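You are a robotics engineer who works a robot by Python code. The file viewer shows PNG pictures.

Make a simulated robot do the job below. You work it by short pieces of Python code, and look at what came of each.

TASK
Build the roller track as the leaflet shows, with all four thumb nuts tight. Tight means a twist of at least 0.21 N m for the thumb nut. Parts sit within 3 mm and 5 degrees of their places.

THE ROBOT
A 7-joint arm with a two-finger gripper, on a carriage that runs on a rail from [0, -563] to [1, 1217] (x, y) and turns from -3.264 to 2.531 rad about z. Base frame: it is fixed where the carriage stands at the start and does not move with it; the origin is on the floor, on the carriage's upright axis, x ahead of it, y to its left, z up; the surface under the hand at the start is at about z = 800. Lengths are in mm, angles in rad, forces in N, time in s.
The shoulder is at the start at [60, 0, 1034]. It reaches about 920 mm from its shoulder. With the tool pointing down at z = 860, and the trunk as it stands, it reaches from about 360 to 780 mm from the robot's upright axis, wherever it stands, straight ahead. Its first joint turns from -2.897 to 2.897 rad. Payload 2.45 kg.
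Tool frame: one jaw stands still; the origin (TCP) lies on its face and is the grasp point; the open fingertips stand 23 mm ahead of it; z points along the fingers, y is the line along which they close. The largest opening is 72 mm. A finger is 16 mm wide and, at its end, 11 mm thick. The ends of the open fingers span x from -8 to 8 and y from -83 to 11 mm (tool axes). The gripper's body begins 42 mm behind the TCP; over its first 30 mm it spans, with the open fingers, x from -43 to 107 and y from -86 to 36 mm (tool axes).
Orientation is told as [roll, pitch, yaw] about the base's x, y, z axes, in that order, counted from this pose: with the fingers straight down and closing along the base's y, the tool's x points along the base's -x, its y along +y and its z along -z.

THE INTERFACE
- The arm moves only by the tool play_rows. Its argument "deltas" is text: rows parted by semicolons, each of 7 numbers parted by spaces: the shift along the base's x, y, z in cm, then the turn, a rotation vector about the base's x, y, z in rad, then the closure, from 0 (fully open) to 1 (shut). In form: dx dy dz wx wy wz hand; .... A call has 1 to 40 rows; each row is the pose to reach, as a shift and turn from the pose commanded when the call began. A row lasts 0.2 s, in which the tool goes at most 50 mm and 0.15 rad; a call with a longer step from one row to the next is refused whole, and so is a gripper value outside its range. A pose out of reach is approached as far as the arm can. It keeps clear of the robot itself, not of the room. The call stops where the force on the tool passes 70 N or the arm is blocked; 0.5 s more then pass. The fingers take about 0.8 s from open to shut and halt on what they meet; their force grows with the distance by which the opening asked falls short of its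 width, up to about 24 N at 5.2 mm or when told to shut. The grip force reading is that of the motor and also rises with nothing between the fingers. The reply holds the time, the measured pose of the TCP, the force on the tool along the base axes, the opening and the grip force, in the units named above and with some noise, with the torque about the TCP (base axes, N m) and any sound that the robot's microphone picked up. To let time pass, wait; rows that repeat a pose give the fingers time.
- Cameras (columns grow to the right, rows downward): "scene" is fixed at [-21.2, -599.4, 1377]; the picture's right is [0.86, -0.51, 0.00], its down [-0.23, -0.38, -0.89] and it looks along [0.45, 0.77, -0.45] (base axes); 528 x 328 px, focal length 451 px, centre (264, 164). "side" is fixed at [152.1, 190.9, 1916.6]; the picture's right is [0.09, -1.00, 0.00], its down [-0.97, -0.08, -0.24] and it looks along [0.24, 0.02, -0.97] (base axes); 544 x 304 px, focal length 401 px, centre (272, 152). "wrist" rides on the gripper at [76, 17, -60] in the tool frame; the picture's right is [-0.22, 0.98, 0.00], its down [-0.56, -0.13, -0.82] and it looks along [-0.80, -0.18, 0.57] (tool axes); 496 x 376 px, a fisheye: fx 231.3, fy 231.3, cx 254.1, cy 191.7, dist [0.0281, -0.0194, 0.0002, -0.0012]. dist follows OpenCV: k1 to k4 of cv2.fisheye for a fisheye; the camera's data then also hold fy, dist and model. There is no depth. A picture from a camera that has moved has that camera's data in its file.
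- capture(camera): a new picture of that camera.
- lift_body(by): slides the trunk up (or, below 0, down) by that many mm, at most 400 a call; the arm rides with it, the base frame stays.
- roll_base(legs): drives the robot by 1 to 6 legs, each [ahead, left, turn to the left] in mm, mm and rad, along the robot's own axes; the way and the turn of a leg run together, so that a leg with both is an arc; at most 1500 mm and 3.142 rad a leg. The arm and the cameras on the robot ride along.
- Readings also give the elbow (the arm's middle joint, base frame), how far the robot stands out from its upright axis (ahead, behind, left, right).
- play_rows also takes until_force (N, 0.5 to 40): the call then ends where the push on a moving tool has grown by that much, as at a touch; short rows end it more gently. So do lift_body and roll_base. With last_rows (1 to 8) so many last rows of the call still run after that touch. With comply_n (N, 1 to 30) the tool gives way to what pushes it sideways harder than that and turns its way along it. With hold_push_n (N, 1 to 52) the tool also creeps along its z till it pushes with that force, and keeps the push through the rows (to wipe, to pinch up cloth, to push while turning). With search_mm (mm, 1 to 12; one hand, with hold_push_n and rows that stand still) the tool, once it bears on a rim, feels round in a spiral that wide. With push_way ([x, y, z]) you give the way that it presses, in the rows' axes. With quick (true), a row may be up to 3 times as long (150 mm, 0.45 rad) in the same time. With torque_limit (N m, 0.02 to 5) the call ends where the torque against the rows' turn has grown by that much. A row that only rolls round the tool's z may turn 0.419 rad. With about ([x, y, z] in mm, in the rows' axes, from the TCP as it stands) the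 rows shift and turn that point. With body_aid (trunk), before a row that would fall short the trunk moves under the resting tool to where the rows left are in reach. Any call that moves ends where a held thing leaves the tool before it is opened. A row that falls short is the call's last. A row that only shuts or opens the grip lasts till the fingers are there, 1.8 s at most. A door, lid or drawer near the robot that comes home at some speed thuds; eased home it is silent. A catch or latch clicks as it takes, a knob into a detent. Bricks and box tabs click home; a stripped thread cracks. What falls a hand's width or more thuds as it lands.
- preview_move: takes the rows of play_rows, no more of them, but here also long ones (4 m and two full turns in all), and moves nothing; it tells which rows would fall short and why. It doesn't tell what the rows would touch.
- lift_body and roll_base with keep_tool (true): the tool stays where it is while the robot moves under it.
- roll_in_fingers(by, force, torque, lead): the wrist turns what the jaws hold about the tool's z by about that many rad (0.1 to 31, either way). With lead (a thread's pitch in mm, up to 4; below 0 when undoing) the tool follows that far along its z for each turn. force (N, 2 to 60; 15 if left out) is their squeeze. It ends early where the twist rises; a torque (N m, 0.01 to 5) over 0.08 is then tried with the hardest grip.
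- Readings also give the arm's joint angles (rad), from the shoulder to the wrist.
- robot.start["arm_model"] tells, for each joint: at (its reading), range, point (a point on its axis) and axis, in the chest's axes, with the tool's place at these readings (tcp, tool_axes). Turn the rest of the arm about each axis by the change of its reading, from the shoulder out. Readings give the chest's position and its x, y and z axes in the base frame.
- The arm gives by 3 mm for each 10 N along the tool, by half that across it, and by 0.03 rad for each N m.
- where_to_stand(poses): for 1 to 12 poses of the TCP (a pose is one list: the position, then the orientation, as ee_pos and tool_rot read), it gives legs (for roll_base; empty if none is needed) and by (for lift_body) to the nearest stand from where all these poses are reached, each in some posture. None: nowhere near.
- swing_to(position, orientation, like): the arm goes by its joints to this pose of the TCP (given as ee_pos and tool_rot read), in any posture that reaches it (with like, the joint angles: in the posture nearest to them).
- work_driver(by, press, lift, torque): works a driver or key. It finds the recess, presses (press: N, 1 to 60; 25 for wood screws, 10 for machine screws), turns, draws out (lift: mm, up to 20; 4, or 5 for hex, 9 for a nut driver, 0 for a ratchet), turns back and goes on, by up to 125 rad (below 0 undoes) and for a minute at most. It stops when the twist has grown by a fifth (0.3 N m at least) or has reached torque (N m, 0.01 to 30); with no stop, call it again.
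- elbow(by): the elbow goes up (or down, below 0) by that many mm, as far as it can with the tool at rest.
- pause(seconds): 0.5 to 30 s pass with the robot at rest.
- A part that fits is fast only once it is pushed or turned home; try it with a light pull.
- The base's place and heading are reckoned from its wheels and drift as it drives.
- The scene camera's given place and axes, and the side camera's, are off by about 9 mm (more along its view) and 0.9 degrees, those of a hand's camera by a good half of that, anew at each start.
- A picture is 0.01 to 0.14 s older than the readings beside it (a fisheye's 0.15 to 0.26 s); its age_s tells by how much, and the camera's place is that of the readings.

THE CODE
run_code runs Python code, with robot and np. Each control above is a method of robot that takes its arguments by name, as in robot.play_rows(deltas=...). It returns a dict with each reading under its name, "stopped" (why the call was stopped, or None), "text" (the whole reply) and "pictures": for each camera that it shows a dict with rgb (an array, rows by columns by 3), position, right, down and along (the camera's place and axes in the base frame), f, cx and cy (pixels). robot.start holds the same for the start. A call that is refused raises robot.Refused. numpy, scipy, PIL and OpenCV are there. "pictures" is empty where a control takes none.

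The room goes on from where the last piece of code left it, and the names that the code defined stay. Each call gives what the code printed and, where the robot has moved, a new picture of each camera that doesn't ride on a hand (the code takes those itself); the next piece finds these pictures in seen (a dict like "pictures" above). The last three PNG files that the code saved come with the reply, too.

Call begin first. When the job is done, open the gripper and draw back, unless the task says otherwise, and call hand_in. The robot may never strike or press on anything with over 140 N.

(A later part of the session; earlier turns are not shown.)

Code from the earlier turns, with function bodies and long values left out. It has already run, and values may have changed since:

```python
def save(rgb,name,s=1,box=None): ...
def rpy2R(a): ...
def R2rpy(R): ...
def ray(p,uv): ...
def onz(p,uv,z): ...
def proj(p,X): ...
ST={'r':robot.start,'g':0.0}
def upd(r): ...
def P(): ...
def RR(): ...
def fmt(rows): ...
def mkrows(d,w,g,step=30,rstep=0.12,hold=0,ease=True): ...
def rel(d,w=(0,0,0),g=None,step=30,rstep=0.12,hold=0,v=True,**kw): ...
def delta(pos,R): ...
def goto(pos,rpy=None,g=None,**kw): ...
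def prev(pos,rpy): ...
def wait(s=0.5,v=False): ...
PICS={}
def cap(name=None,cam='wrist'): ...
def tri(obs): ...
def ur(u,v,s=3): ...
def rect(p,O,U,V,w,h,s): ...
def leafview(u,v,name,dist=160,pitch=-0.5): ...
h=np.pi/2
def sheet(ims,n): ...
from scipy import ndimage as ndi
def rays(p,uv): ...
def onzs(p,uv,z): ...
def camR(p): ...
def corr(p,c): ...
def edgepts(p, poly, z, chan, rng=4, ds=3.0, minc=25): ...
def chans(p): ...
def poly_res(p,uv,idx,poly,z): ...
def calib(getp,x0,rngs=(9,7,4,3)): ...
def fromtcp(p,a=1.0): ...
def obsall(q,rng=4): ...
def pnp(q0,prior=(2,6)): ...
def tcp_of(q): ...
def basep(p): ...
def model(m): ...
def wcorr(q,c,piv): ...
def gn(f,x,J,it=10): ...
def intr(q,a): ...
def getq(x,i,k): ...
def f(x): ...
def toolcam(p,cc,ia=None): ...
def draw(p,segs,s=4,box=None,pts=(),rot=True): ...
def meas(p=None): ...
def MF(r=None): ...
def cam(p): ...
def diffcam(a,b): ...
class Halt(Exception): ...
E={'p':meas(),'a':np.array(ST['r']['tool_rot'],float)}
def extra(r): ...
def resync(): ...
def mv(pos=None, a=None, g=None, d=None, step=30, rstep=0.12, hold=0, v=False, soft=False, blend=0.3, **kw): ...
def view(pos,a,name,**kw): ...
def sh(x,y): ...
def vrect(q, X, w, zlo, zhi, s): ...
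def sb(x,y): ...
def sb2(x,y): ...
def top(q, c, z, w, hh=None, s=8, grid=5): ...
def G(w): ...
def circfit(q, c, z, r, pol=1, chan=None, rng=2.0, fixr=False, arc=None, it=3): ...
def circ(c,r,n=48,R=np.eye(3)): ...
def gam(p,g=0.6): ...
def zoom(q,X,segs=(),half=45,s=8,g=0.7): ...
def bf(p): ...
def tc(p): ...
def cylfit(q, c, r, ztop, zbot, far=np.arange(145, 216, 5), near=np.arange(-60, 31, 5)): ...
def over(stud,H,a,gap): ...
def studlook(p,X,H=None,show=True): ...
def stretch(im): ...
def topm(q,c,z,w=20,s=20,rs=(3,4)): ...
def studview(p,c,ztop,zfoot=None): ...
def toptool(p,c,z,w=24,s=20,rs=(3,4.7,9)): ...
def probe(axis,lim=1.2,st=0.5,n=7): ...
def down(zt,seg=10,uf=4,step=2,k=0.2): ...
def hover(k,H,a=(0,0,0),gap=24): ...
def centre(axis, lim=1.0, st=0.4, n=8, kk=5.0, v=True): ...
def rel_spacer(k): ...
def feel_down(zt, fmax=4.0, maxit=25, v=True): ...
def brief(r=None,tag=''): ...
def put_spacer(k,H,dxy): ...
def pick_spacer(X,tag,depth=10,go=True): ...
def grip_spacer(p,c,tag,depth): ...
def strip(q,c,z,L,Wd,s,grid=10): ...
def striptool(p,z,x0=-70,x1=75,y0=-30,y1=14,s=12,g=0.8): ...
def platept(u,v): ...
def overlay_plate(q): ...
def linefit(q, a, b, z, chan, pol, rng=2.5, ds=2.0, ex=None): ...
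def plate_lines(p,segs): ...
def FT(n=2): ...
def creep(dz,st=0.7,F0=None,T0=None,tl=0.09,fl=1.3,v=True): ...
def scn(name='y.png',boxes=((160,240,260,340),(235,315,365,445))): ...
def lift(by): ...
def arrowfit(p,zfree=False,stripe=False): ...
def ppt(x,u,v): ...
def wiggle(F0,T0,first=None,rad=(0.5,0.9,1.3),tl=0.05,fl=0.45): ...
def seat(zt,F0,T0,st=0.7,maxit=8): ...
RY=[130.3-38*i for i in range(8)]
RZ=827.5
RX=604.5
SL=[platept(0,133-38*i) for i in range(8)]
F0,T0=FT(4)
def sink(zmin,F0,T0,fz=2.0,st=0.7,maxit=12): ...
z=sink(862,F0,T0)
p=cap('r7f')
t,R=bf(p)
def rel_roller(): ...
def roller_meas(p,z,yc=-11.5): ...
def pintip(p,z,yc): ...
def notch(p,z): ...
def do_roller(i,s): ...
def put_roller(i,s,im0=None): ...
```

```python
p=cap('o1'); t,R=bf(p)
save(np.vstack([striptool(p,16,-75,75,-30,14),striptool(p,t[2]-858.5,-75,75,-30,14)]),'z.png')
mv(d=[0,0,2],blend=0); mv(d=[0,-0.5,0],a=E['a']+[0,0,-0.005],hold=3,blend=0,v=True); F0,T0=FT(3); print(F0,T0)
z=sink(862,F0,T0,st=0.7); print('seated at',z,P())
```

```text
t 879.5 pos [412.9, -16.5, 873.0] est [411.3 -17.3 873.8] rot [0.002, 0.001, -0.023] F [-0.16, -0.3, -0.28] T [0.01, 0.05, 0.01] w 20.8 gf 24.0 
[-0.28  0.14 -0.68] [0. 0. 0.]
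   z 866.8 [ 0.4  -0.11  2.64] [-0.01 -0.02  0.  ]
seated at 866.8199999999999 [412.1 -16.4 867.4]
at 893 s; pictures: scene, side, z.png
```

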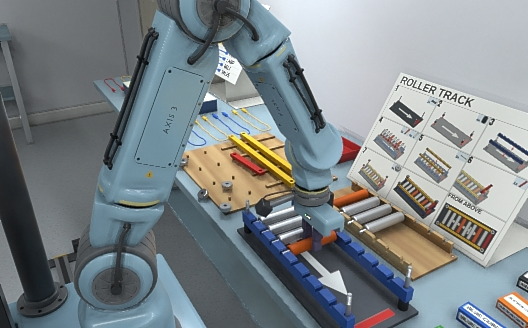

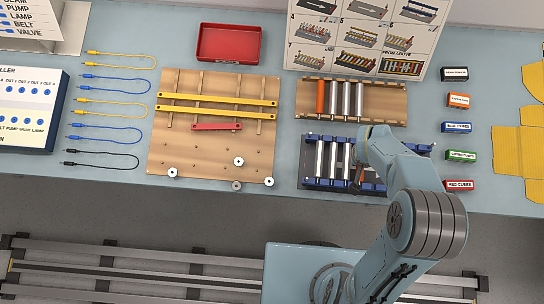

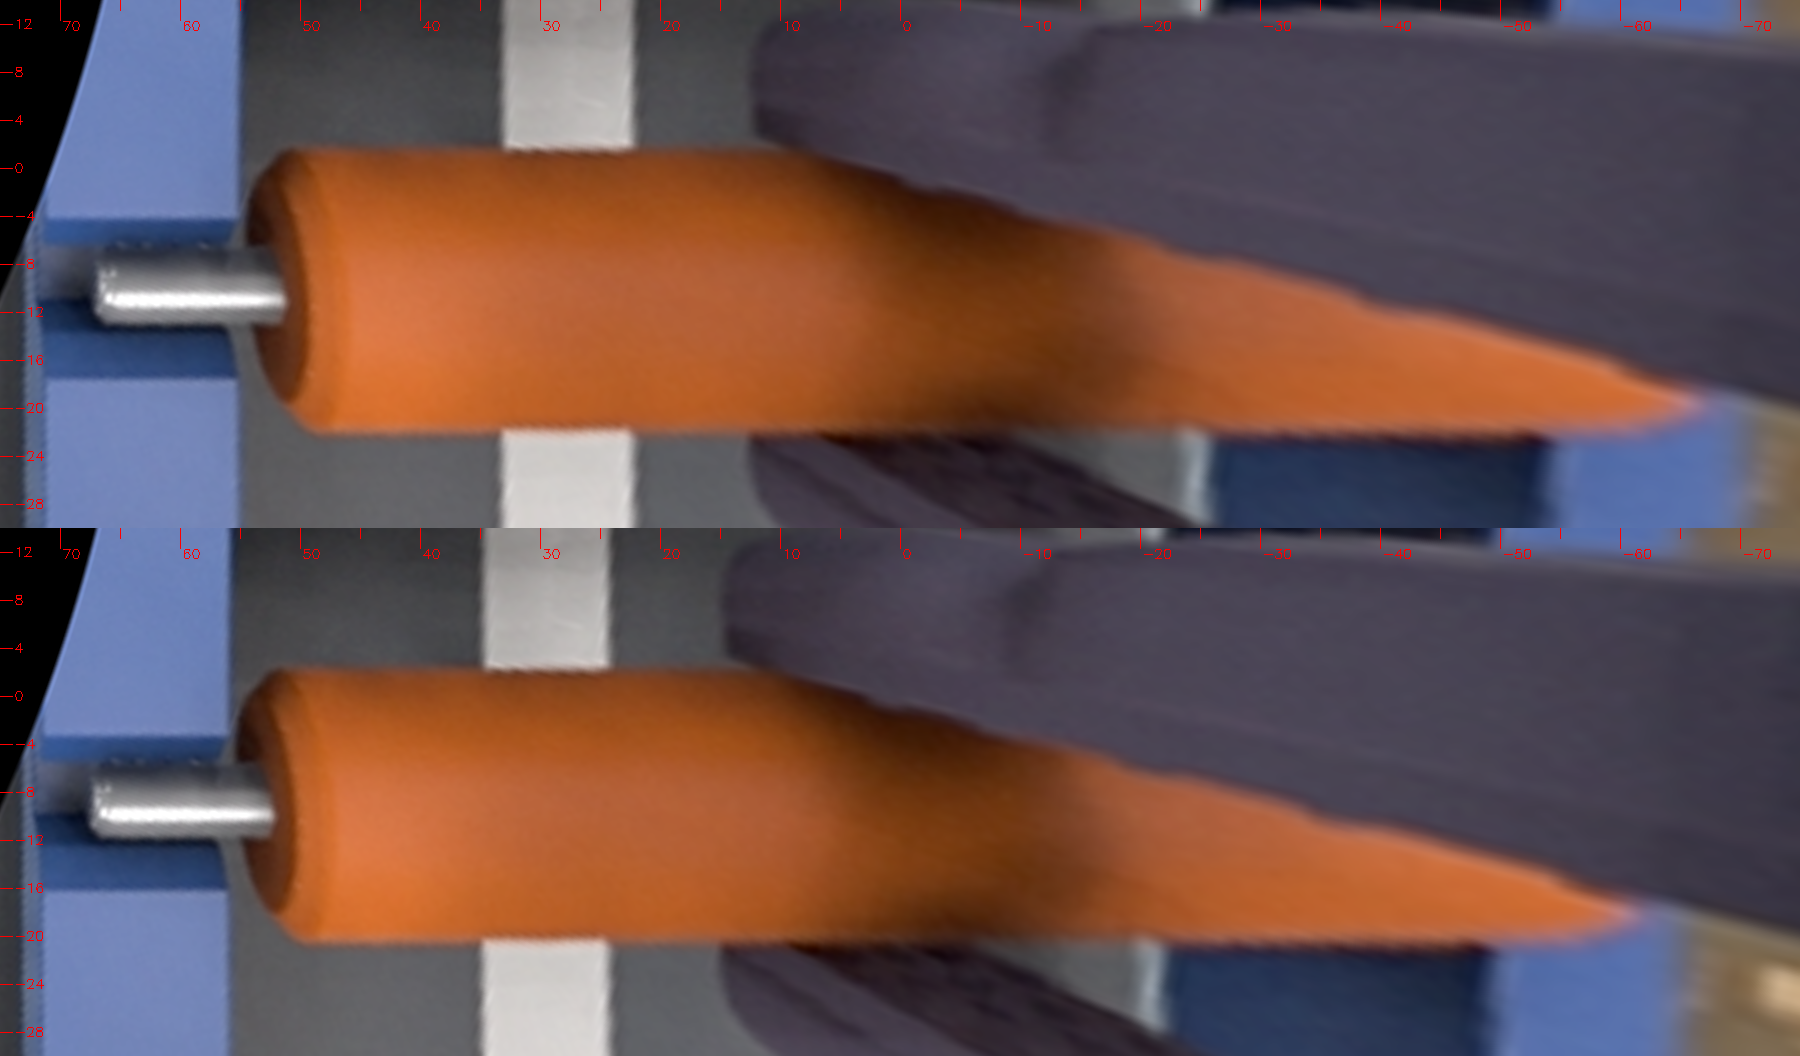

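```python
rel_roller(); mv(pos=[None,None,925])
def put_roller(i,s,im0=None):
    tag='ro%d'%i
    mv([SL[s][0],SL[s][1]+10,935],[0,0,-0.019])
    mv([SL[s][0],SL[s][1]+10,887],[0,0,-0.019])
    if abs(ST['r']['tool_rot'][2]+0.019)>0.0035: mv(a=E['a']+[0,0,0.7*(-0.019-ST['r']['tool_rot'][2])],hold=1,blend=0)
    for it in range(3):
        wait(0.5); p=cap(tag+'d'); t,R=bf(p)
        im1=striptool(p,t[2]-858.5,-70,75,-30,14,s=8); im2=striptool(p,16,-70,75,-30,14,s=8)
        yn,xin,e,e2=notch(p,t[2]-858.5); xt=pintip(p,16,-9.6); print('notch y %.2f inner %.2f (%.2f %.2f) tip %.1f'%(yn,xin,e,e2,xt),ST['r']['tool_rot'])
        dx=-(xin-(xt-12.5)); dy=yn+9.6-0.3
        if not (abs(dx)<4 and abs(dy)<2.5): save(np.vstack([im1,im2]),'z.png'); raise Halt('corr %.1f %.1f'%(dx,dy))
        if abs(dx)<0.7 and abs(dy)<0.45: break
        mv(d=[dx*0.7,dy*0.9,0],blend=0,hold=1)
    mv(d=[0,0,-7],step=3,blend=0,hold=2); F0,T0=FT(3); print(F0); assert F0[2]<-0.2
    for dy in (-0.6,1.3,None):
        z=sink(862,F0,T0,st=0.8); print('stopped at',z,P())
        if z is None or z<869 or dy is None: break
        mv(d=[0,0,2],blend=0); mv(d=[0,dy,0],blend=0,hold=1)
    assert z is not None and z<869
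    rel_roller(); mv(pos=[None,None,925]); wait(0.5); p2=cap(tag+'g')
    ims=[im2,striptool(p2,bf(p2)[0][2]-851.5,-70,75,-30,14,s=8)]
    if im0 is not None: ims=[im0]+ims
    save(np.vstack(ims),'r%d.png'%s)
do_roller(4,4); do_roller(3,5)
```

```text
t 895.2 pos [411.6, -16.3, 866.1] est [411.3 -16.  867.4] rot [0.002, 0.001, -0.021] F [-0.13, 0.16, -0.06] T [0.02, 0.03, -0.01] w 24.9 gf 0.2 
roller 4 y -13.02 r 10.97 slope -0.003 e 0.07 tip 65.6
 t 904.7 pos [604.7, -12.2, 843.4] est [604.7 -12.1 844.2] rot [-0.003, -0.004, -0.006] F [0.3, -0.19, 0.06] T [0.02, 0.02, -0.01] w 21.0 gf 24.4 
notch y -9.51 inner 56.30 (0.02 0.03) tip 69.7 [0.004, 0.001, -0.023]
notch y -9.34 inner 56.34 (0.01 0.02) tip 69.7 [0.004, 0.001, -0.023]
notch y -8.64 inner 57.41 (0.02 0.02) tip 69.1 [0.004, 0.001, -0.023]
[ 0.09  0.09 -0.87]
   z 866.7 [-0.26  0.07  3.28] [-0.02 -0.05  0.01]
stopped at 866.7300000000008 [410.7 -54.6 867.5]
 t 935.9 pos [410.0, -54.2, 867.4] est [411.1 -53.2 867.3] rot [0.002, -0.003, -0.012] F [0.21, 0.04, -0.22] T [0.01, 0.01, -0.03] w 24.6 gf 0.1 
roller 3 y -11.79 r 11.06 slope -0.000 e 0.03 tip 67.5
 t 946.2 pos [604.9, 25.0, 840.5] est [603.3  26.6 842.6] rot [0.001, 0.0, -0.003] F [0.08, -0.31, 0.16] T [0.03, 0.0, 0.01] w 20.8 gf 24.0 
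notch y -7.83 inner 53.46 (0.01 0.03) tip 66.8 [-0.002, 0.001, -0.014]
notch y -9.59 inner 54.50 (0.02 0.02) tip 66.9 [-0.001, 0.001, -0.014]
[-0.15 -0.14 -0.57]
   z 868.7 [-0.92 -2.23  0.29] [-0.03 -0.01 -0.03]
   z 864.7 [0.08 0.1  3.37] [-0.03  0.03  0.  ]
stopped at 864.6600000000009 [410.  -91.8 864.8]
 t 981.3 pos [410.2, -91.0, 863.6] est [409.2 -91.5 865.3] rot [-0.004, 0.0, -0.013] F [0.08, 0.2, 0.01] T [0.0, -0.03, 0.01] w 24.8 gf 0.1
at 984 s; pictures: scene, side, r4.png, z.png, r5.png
```

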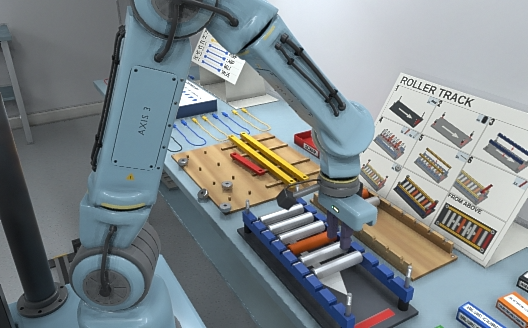

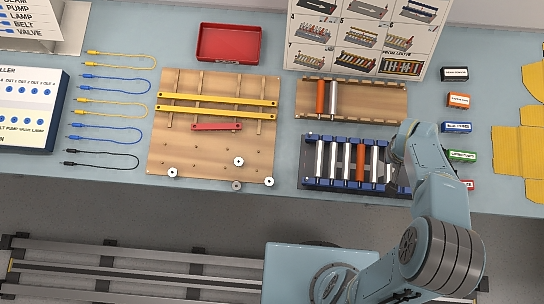

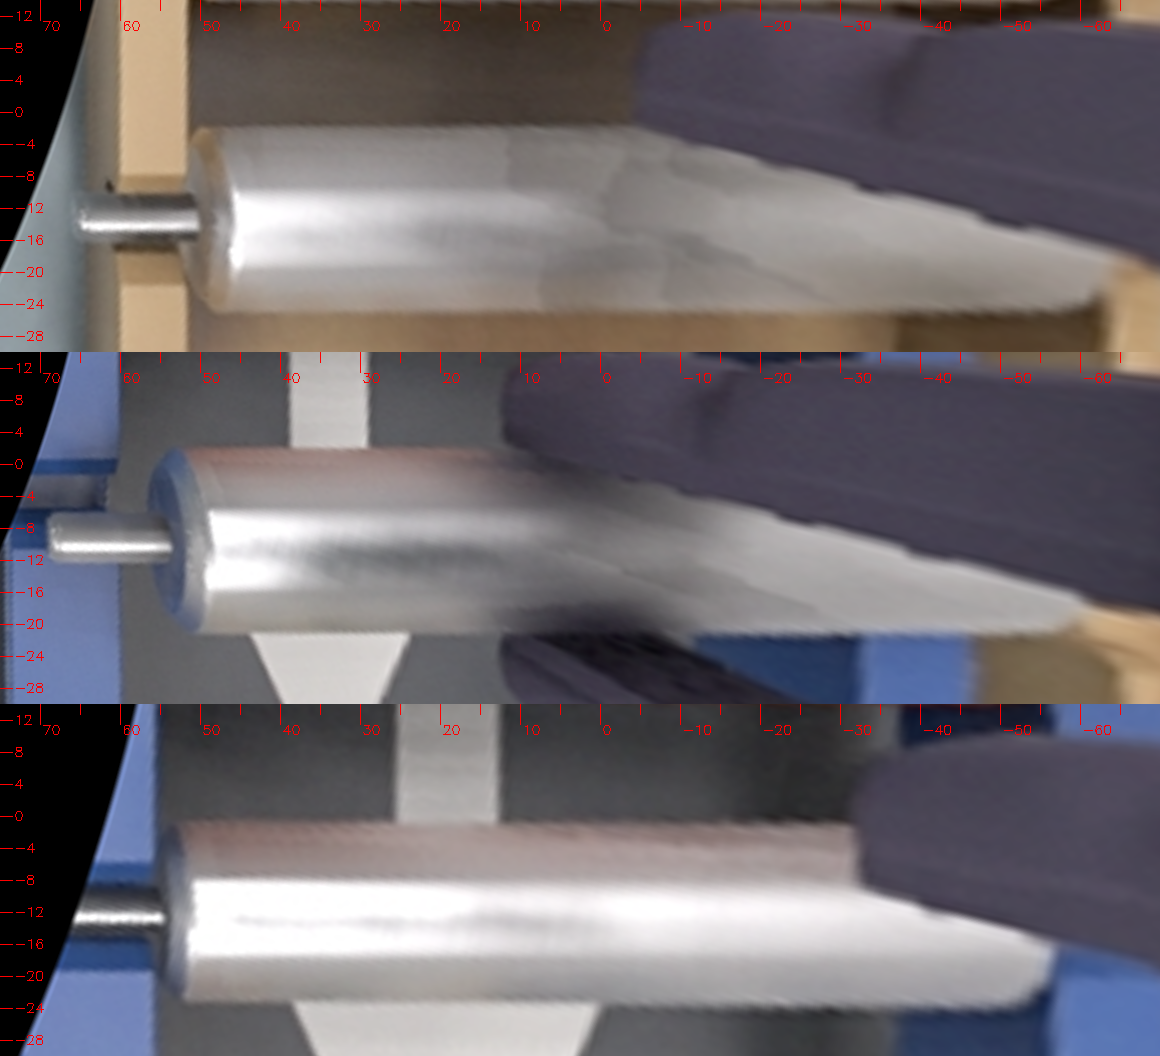

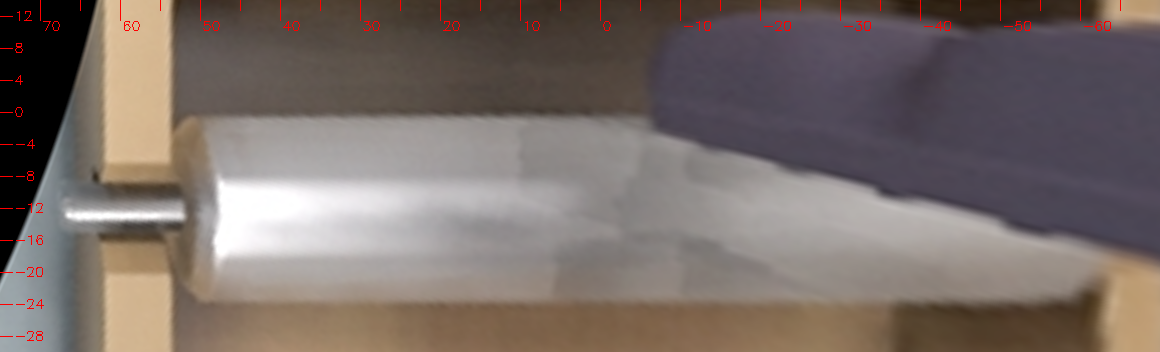

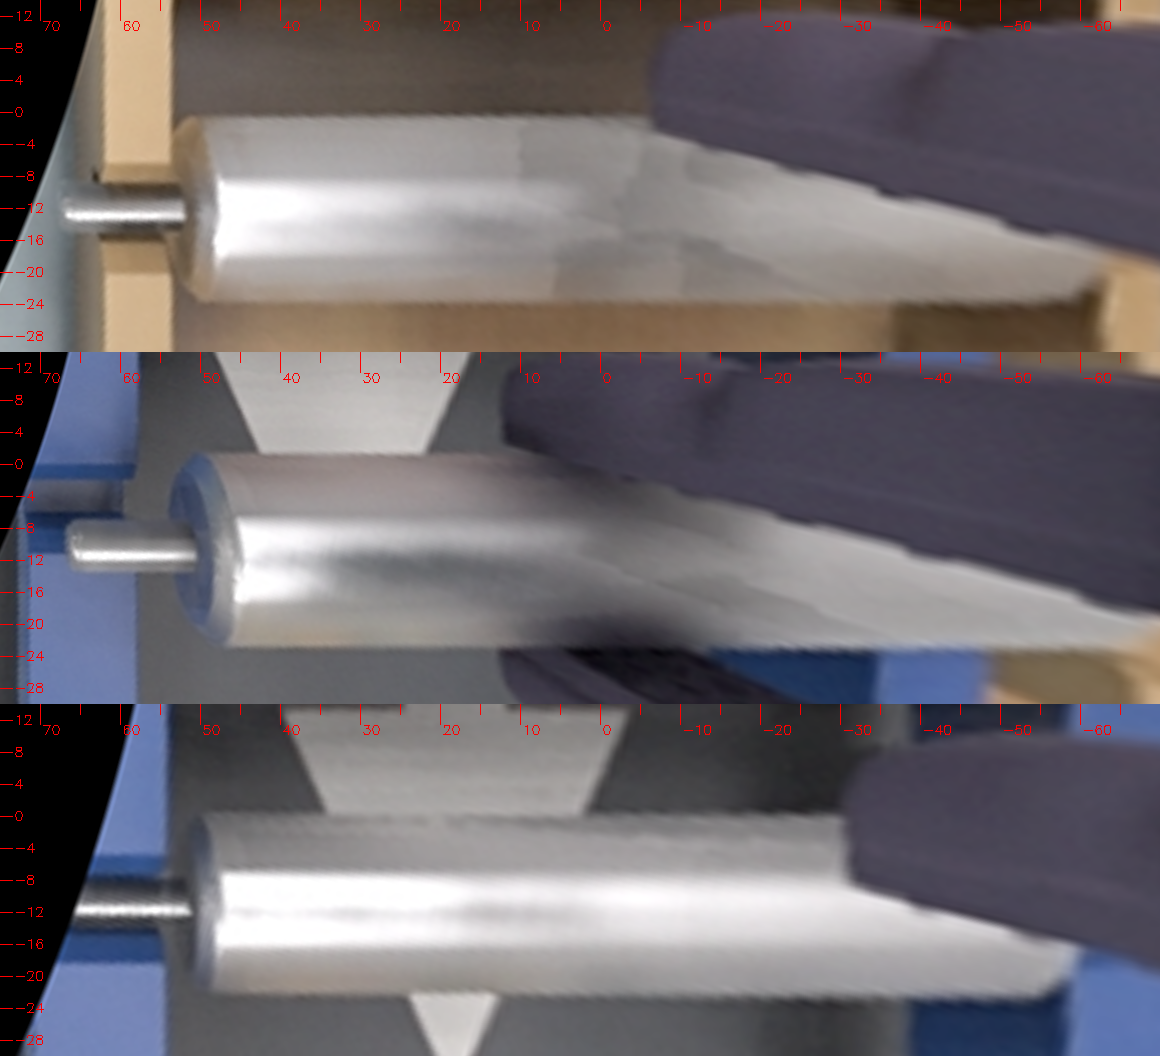

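```python
do_roller(1,6); do_roller(2,7)
mv(pos=[None,None,970])
p=view([425,-45,965],[0,0.35,0],'as2',g=0)
save(np.vstack([strip(cam(p),[410,-45],852,370,170,5)]),'y.png'); arrowfit(p,True)
```

```text
roller 1 y -11.33 r 10.86 slope 0.001 e 0.06 tip 66.4
 t 991.8 pos [605.3, 101.2, 843.4] est [604.2 103.  843.4] rot [0.002, -0.001, -0.006] F [-0.04, -2.04, -0.05] T [-0.07, 0.04, 0.03] w 20.7 gf 23.5 
notch y -8.81 inner 55.99 (0.01 0.02) tip 69.0 [-0.002, -0.002, -0.022]
notch y -8.81 inner 55.98 (0.01 0.02) tip 69.0 [-0.002, -0.002, -0.022]
notch y -8.81 inner 55.99 (0.02 0.02) tip 69.0 [-0.002, -0.002, -0.022]
[ 0.    0.06 -0.64]
   z 871.8 [-0.59 -2.78  2.39] [-0.06  0.12  0.12]
   z 871.0 [ 0.33 -2.04  0.4 ] [-0.01  0.05  0.16]
   z 867.0 [ 0.06 -0.31  3.06] [-0.04 -0.04 -0.  ]
stopped at 867.0200000000007 [ 410.8 -129.4  867.2]
 t 1028.0 pos [411.4, -129.0, 867.3] est [ 409.9 -129.2  867.6] rot [-0.002, -0.002, -0.024] F [-0.56, 0.04, -0.2] T [-0.01, -0.03, 0.02] w 24.8 gf 0.0 
roller 2 y -11.24 r 10.88 slope -0.003 e 0.04 tip 66.2
 t 1038.6 pos [604.5, 64.2, 843.1] est [604.2  64.8 842.5] rot [0.0, 0.0, -0.004] F [-0.24, -2.46, 0.38] T [-0.03, 0.02, 0.03] w 20.7 gf 23.9 
notch y -8.24 inner 55.20 (0.02 0.01) tip 67.5 [-0.003, 0.002, -0.02]
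notch y -9.75 inner 54.83 (0.02 0.03) tip 67.6 [-0.003, 0.002, -0.02]
notch y -9.21 inner 55.69 (0.01 0.02) tip 67.5 [-0.003, 0.002, -0.02]
[-0.12 -0.04 -0.46]
   z 865.0 [0.22 0.38 2.88] [ 0.   -0.    0.07]
stopped at 864.9700000000008 [ 408.3 -169.   866.8]
 t 1073.3 pos [407.4, -167.8, 865.5] est [ 408.2 -167.3  865.6] rot [-0.003, 0.001, -0.02] F [0.06, 0.3, 0.05] T [0.03, 0.03, 0.06] w 25.0 gf 0.0 
plate [409.84 -45.65] th -0.0177 z 808.8 26 0.04
at 1079 s; pictures: scene, side, z.png, r7.png, y.png
```

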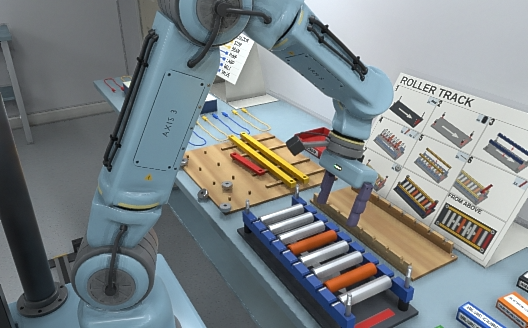

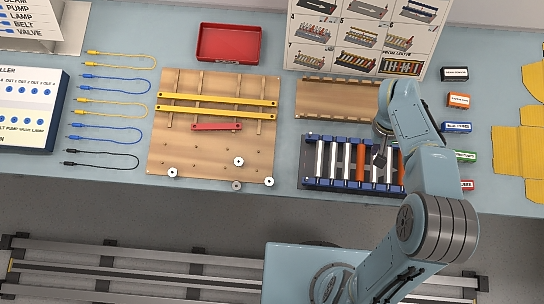

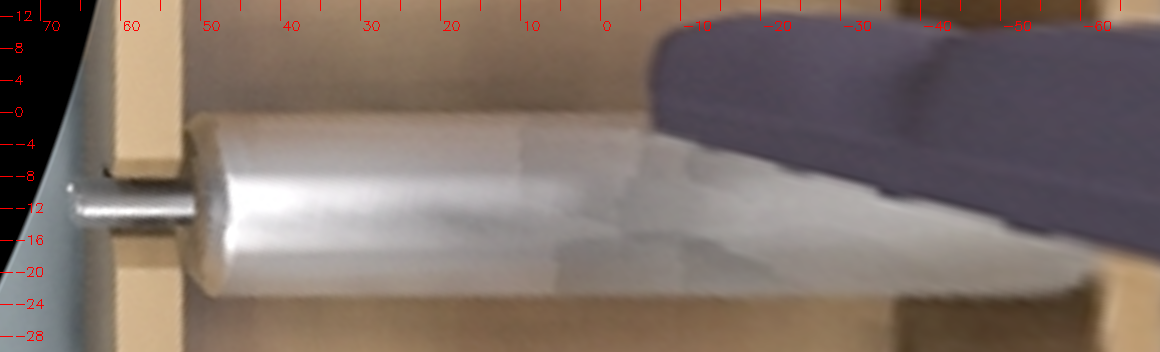

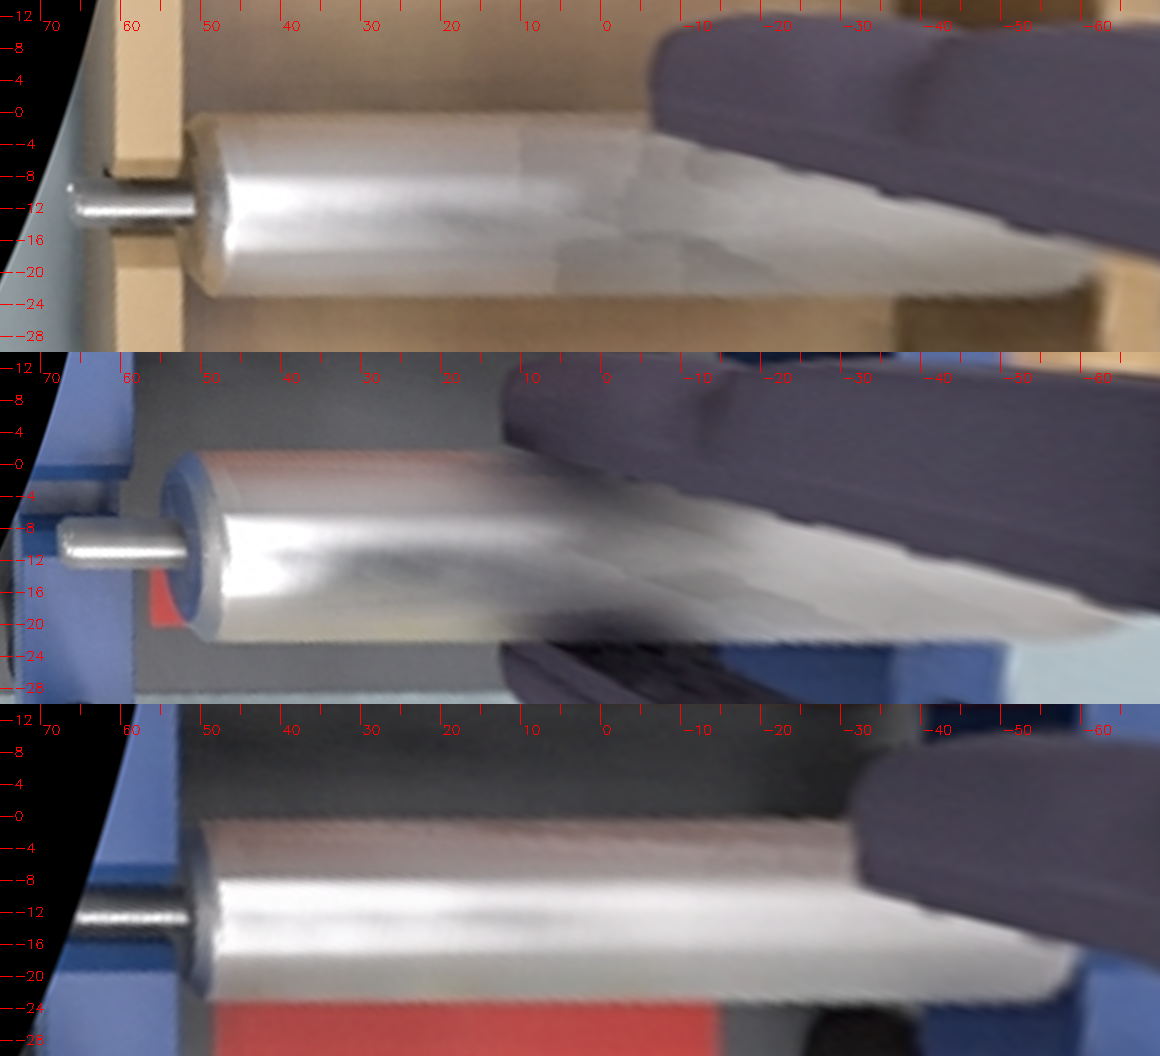

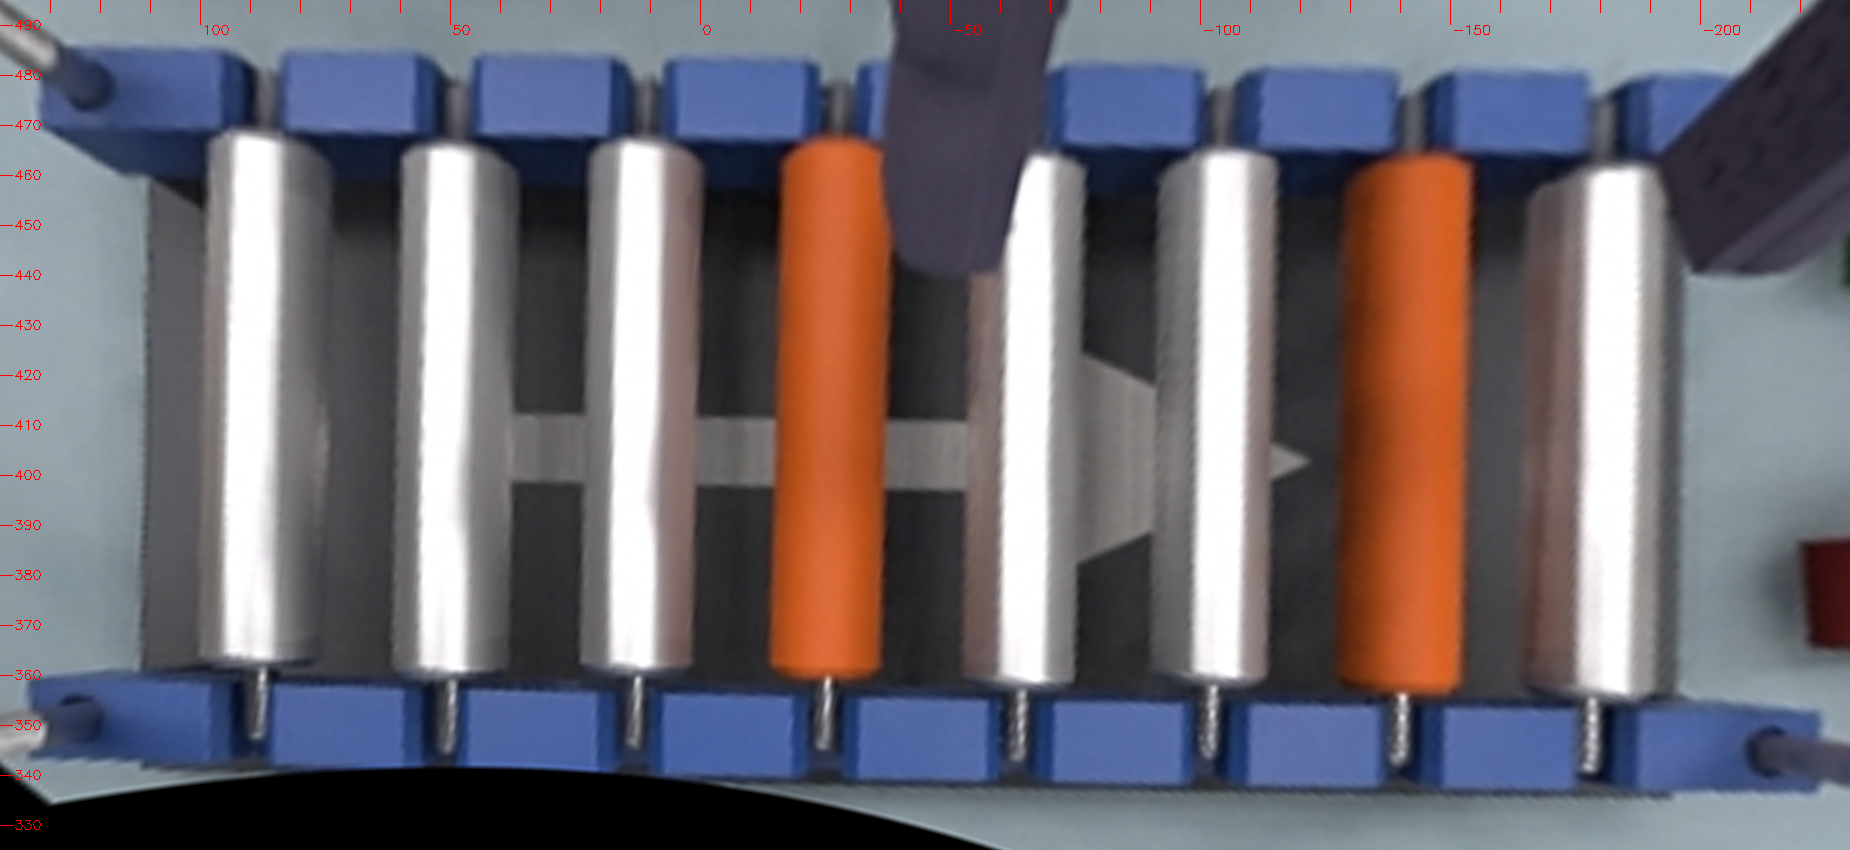

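```python
p=view([520,400,920],[0,0.3,0],'yl0')
def holes(k,guess,L=330,r=4.7):
    q=cam(PICS[k]); out=[]
    z=guess[0][2]; cs=[np.array(g,float) for g in guess]
    for it in range(3):
        cs=[circfit(q,c,z,r,rng=1.5,chan=q['rgb'].astype(float).max(2))[0] for c in cs]
        d=np.linalg.norm(cs[0]-cs[1]); o=q['position']; s=L/d
        cs=[o+(c-o)*s for c in cs]; z=cs[0][2]
    c=(cs[0]+cs[1])/2; dv=cs[0]-cs[1]
    print(k,'centre',c,'slope %.4f'%(dv[0]/dv[1]),'cam',q['position']); return cs
def g_(k,uv,z): return onz(cam(PICS[k]),uv,z)
holes('pb5',[g_('pb5',sb2(203,1266),842),g_('pb5',sb2(1072,1124),842)])
holes('pb5',[g_('pb5',sb2(213,1384),829),g_('pb5',sb2(1099,1219),829)])
holes('pb5',[g_('pb5',sb2(218,1498),829),g_('pb5',sb2(1137,1307),829)])
holes('rl0',[[612.2,555.5,843.5],[610.3,229.8,843.5]])
save(np.vstack([strip(cam(PICS[k]),[550,390],829,380,90,5) for k in ['yl0','rl0','pb5']]),'z.png')
```

```text
pb5 centre [611.07 392.   842.78] slope 0.0056 cam [ 537.94  419.99 1038.14]
pb5 centre [571.8  392.51 832.06] slope 0.0039 cam [ 537.94  419.99 1038.14]
pb5 centre [532.08 392.73 831.93] slope 0.0042 cam [ 537.94  419.99 1038.14]
rl0 centre [612.66 392.01 841.76] slope 0.0054 cam [523.45 424.28 982.32]
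at 1083 s; pictures: scene, side, z.png
```

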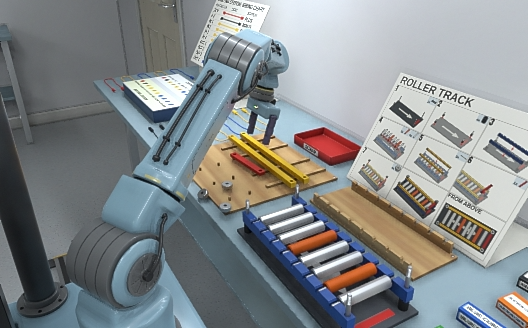

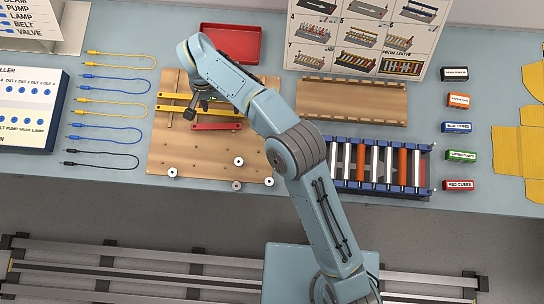

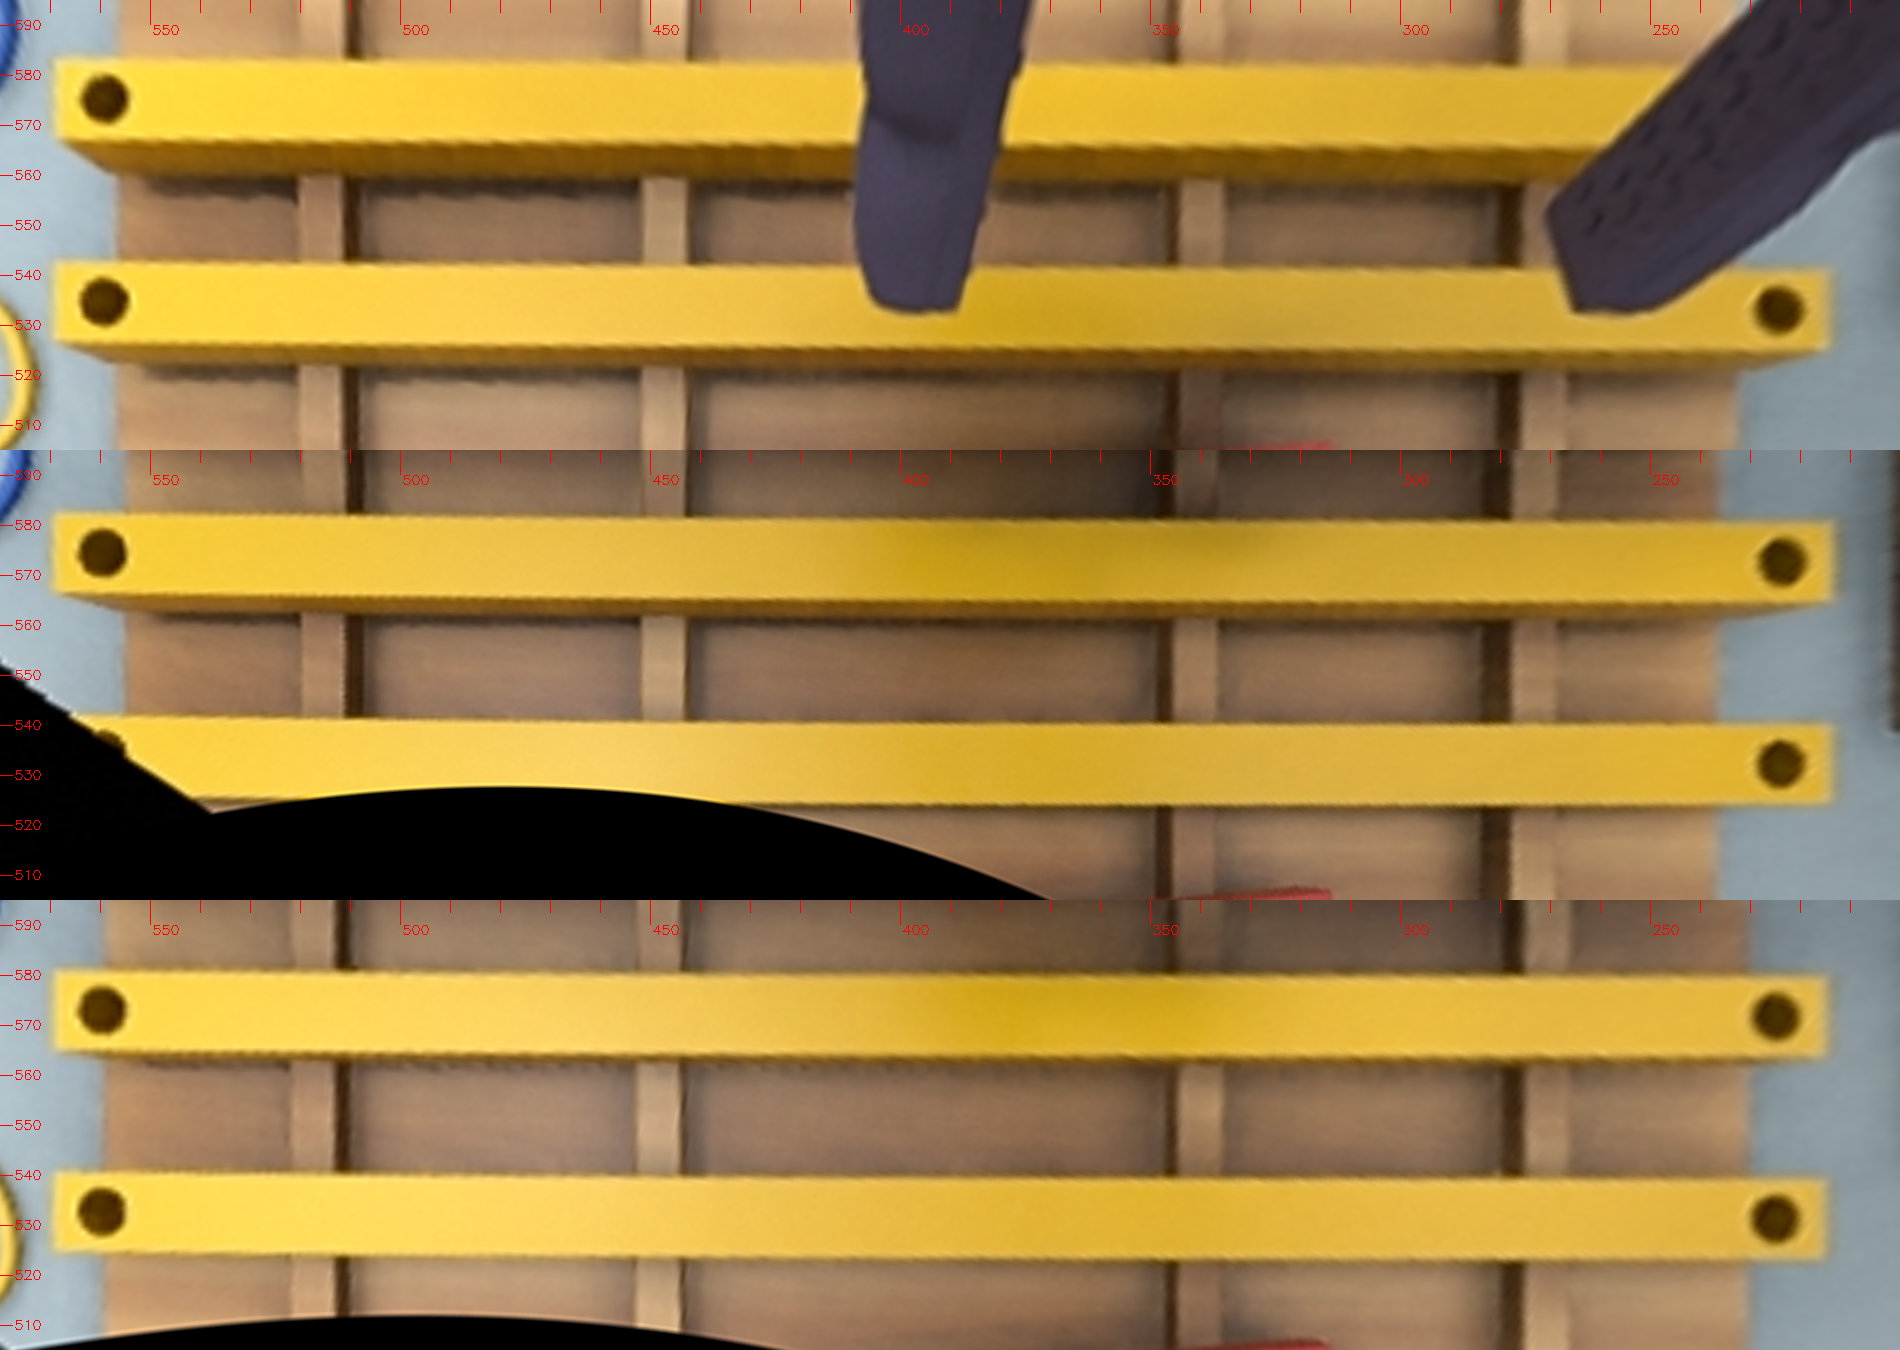

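```python
YZ=831.3
mv([583,392.5,915],[0,0,-h-0.005],g=G(23))
p=view([574+8+1.5,392.5,YZ+23+8],[0,0,-h-0.005],'y1a',v=True); t,R=bf(p); print(t)
def ymeas(p,z,yc):
    q=tc(p); f=p['rgb'].astype(float)
    A,B,x1,n1,e1=linefit(q,(15,yc+8),(66,yc+8),z,f[...,1],-1,rng=3,ds=1)
    C_,D,x2,n2,e2=linefit(q,(22,yc-8),(66,yc-8),z,f[...,1]-f[...,2],1,rng=3,ds=1)
    print('edges',A,B,C_,D,'%.2f %.2f'%(e1,e2)); return (A[1]+B[1])/2,(C_[1]+D[1])/2,x1[1],x2[1]
print(ymeas(p,t[2]-YZ,-9))
save(np.vstack([striptool(p,t[2]-YZ),striptool(p,t[2]-816)]),'z.png')
```

```text
t 1087.6 pos [582.6, 390.4, 864.0] est [583.2 391.9 862.8] rot [0.002, -0.001, -1.575] F [0.3, -0.6, 0.2] T [0.02, 0.0, 0.0] w 23.3 gf 0.0 
[581.77 390.17 863.55]
edges [15.   -0.29] [66.   -0.27] [ 22.  -16.2] [ 66.   -16.19] 0.02 0.01
(np.float64(-0.27930432522654036), np.float64(-16.194253154207367), np.float64(0.00040993820725214935), np.float64(0.00017152827484753576))
at 1088 s; pictures: scene, side, z.png
```

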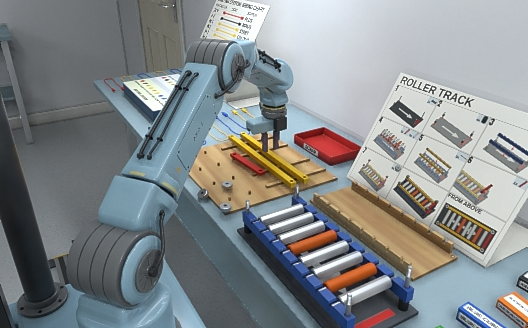

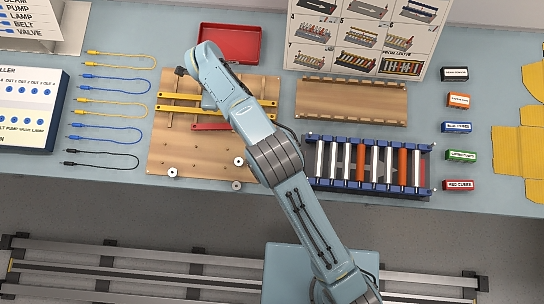

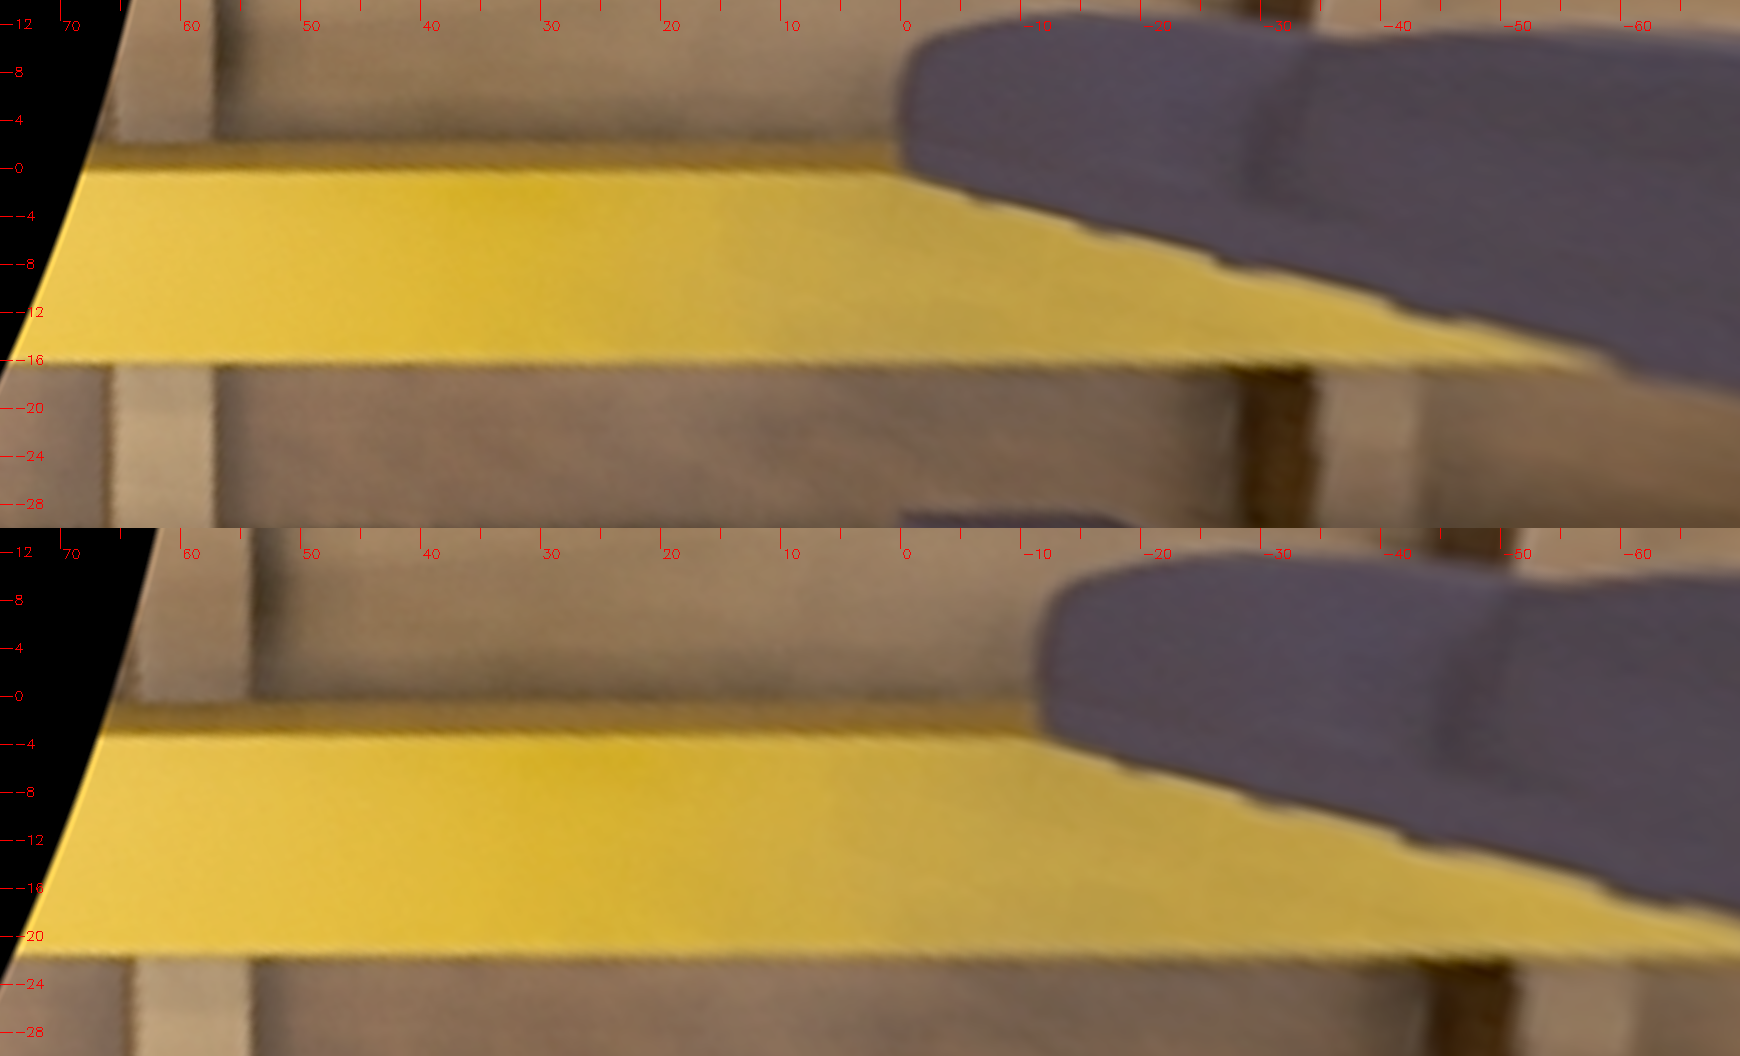

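```python
def slat(p,z):
    q=tc(p); f=p['rgb'].astype(float).mean(2)
    A,B,x,n,e=linefit(q,(52,-22),(52,-31),z,f,1,rng=3.5,ds=0.5); C_,D,x2,n2,e2=linefit(q,(61.5,-22),(61.5,-31),z,f,-1,rng=3.5,ds=0.5)
    return (A[0]+B[0])/2,(C_[0]+D[0])/2
print('ref blue',slat(PICS['b2b'],4+26),slat(PICS['b1b'],5+26))
mv(d=[0,2.7,0],hold=1,blend=0)
r=mv(d=[0,0,YZ+11-t[2]],step=4,until_force=4.5,blend=0,v=True); assert not r['stopped']
mv(g=1,hold=5,blend=0,v=True); wait(0.5); p=cap('y1c'); print(bf(p)[0]); print(ymeas(p,11,-6.9)); print(slat(p,26),slat(p,25))
mv(d=[0,0,6],step=2,blend=0,hold=3,v=True); mv(d=[0,0,34],step=6,blend=0,hold=3,v=True); p2=cap('y1d'); print(ymeas(p2,11,-6.9))
save(np.vstack([striptool(p,11),striptool(p,26),striptool(PICS['b2b'],30)]),'z.png')
```

```text
ref blue (np.float64(51.802676710244725), np.float64(61.1004707328187)) (np.float64(52.77322236566769), np.float64(56.0518771225741))
 t 1090.2 pos [583.0, 394.7, 840.4] est [583.2 394.6 841.6] rot [0.002, -0.001, -1.575] F [0.1, 0.9, 0.8] T [0.01, 0.02, 0.0] w 23.3 gf 0.1 
 t 1092.0 pos [583.0, 394.7, 840.5] est [583.2 394.6 841.6] rot [0.002, -0.001, -1.575] F [-0.22, 0.17, 0.0] T [-0.11, -0.02, -0.02] w 15.2 gf 23.8 
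[582.4  394.52 840.39]
edges [15.   0.7] [66.    0.78] [ 22.   -15.47] [ 66.   -15.49] 0.02 0.02
(np.float64(0.739698135141088), np.float64(-15.479824538937097), np.float64(0.0017319521234495832), np.float64(-0.0005822551418067004))
(np.float64(49.52074696304672), np.float64(59.16820958074664)) (np.float64(49.812606121208944), np.float64(59.37429510796629))
 t 1093.8 pos [582.5, 394.9, 847.9] est [583.2 394.6 847.6] rot [0.002, -0.001, -1.575] F [0.03, 0.2, -0.45] T [-0.01, 0.0, -0.01] w 15.2 gf 24.1 
 t 1095.9 pos [583.3, 397.3, 881.4] est [583.2 394.6 881.6] rot [0.002, -0.001, -1.575] F [0.0, 0.03, -0.58] T [-0.01, 0.0, 0.01] w 15.2 gf 23.8 
edges [15.    3.54] [66.    3.68] [ 22.   -15.49] [ 66.   -15.52] 0.02 0.02
(np.float64(3.611735995397829), np.float64(-15.507438846258555), np.float64(0.0027909815821714847), np.float64(-0.0007079845416882027))
at 1096 s; pictures: scene, side, z.png
```

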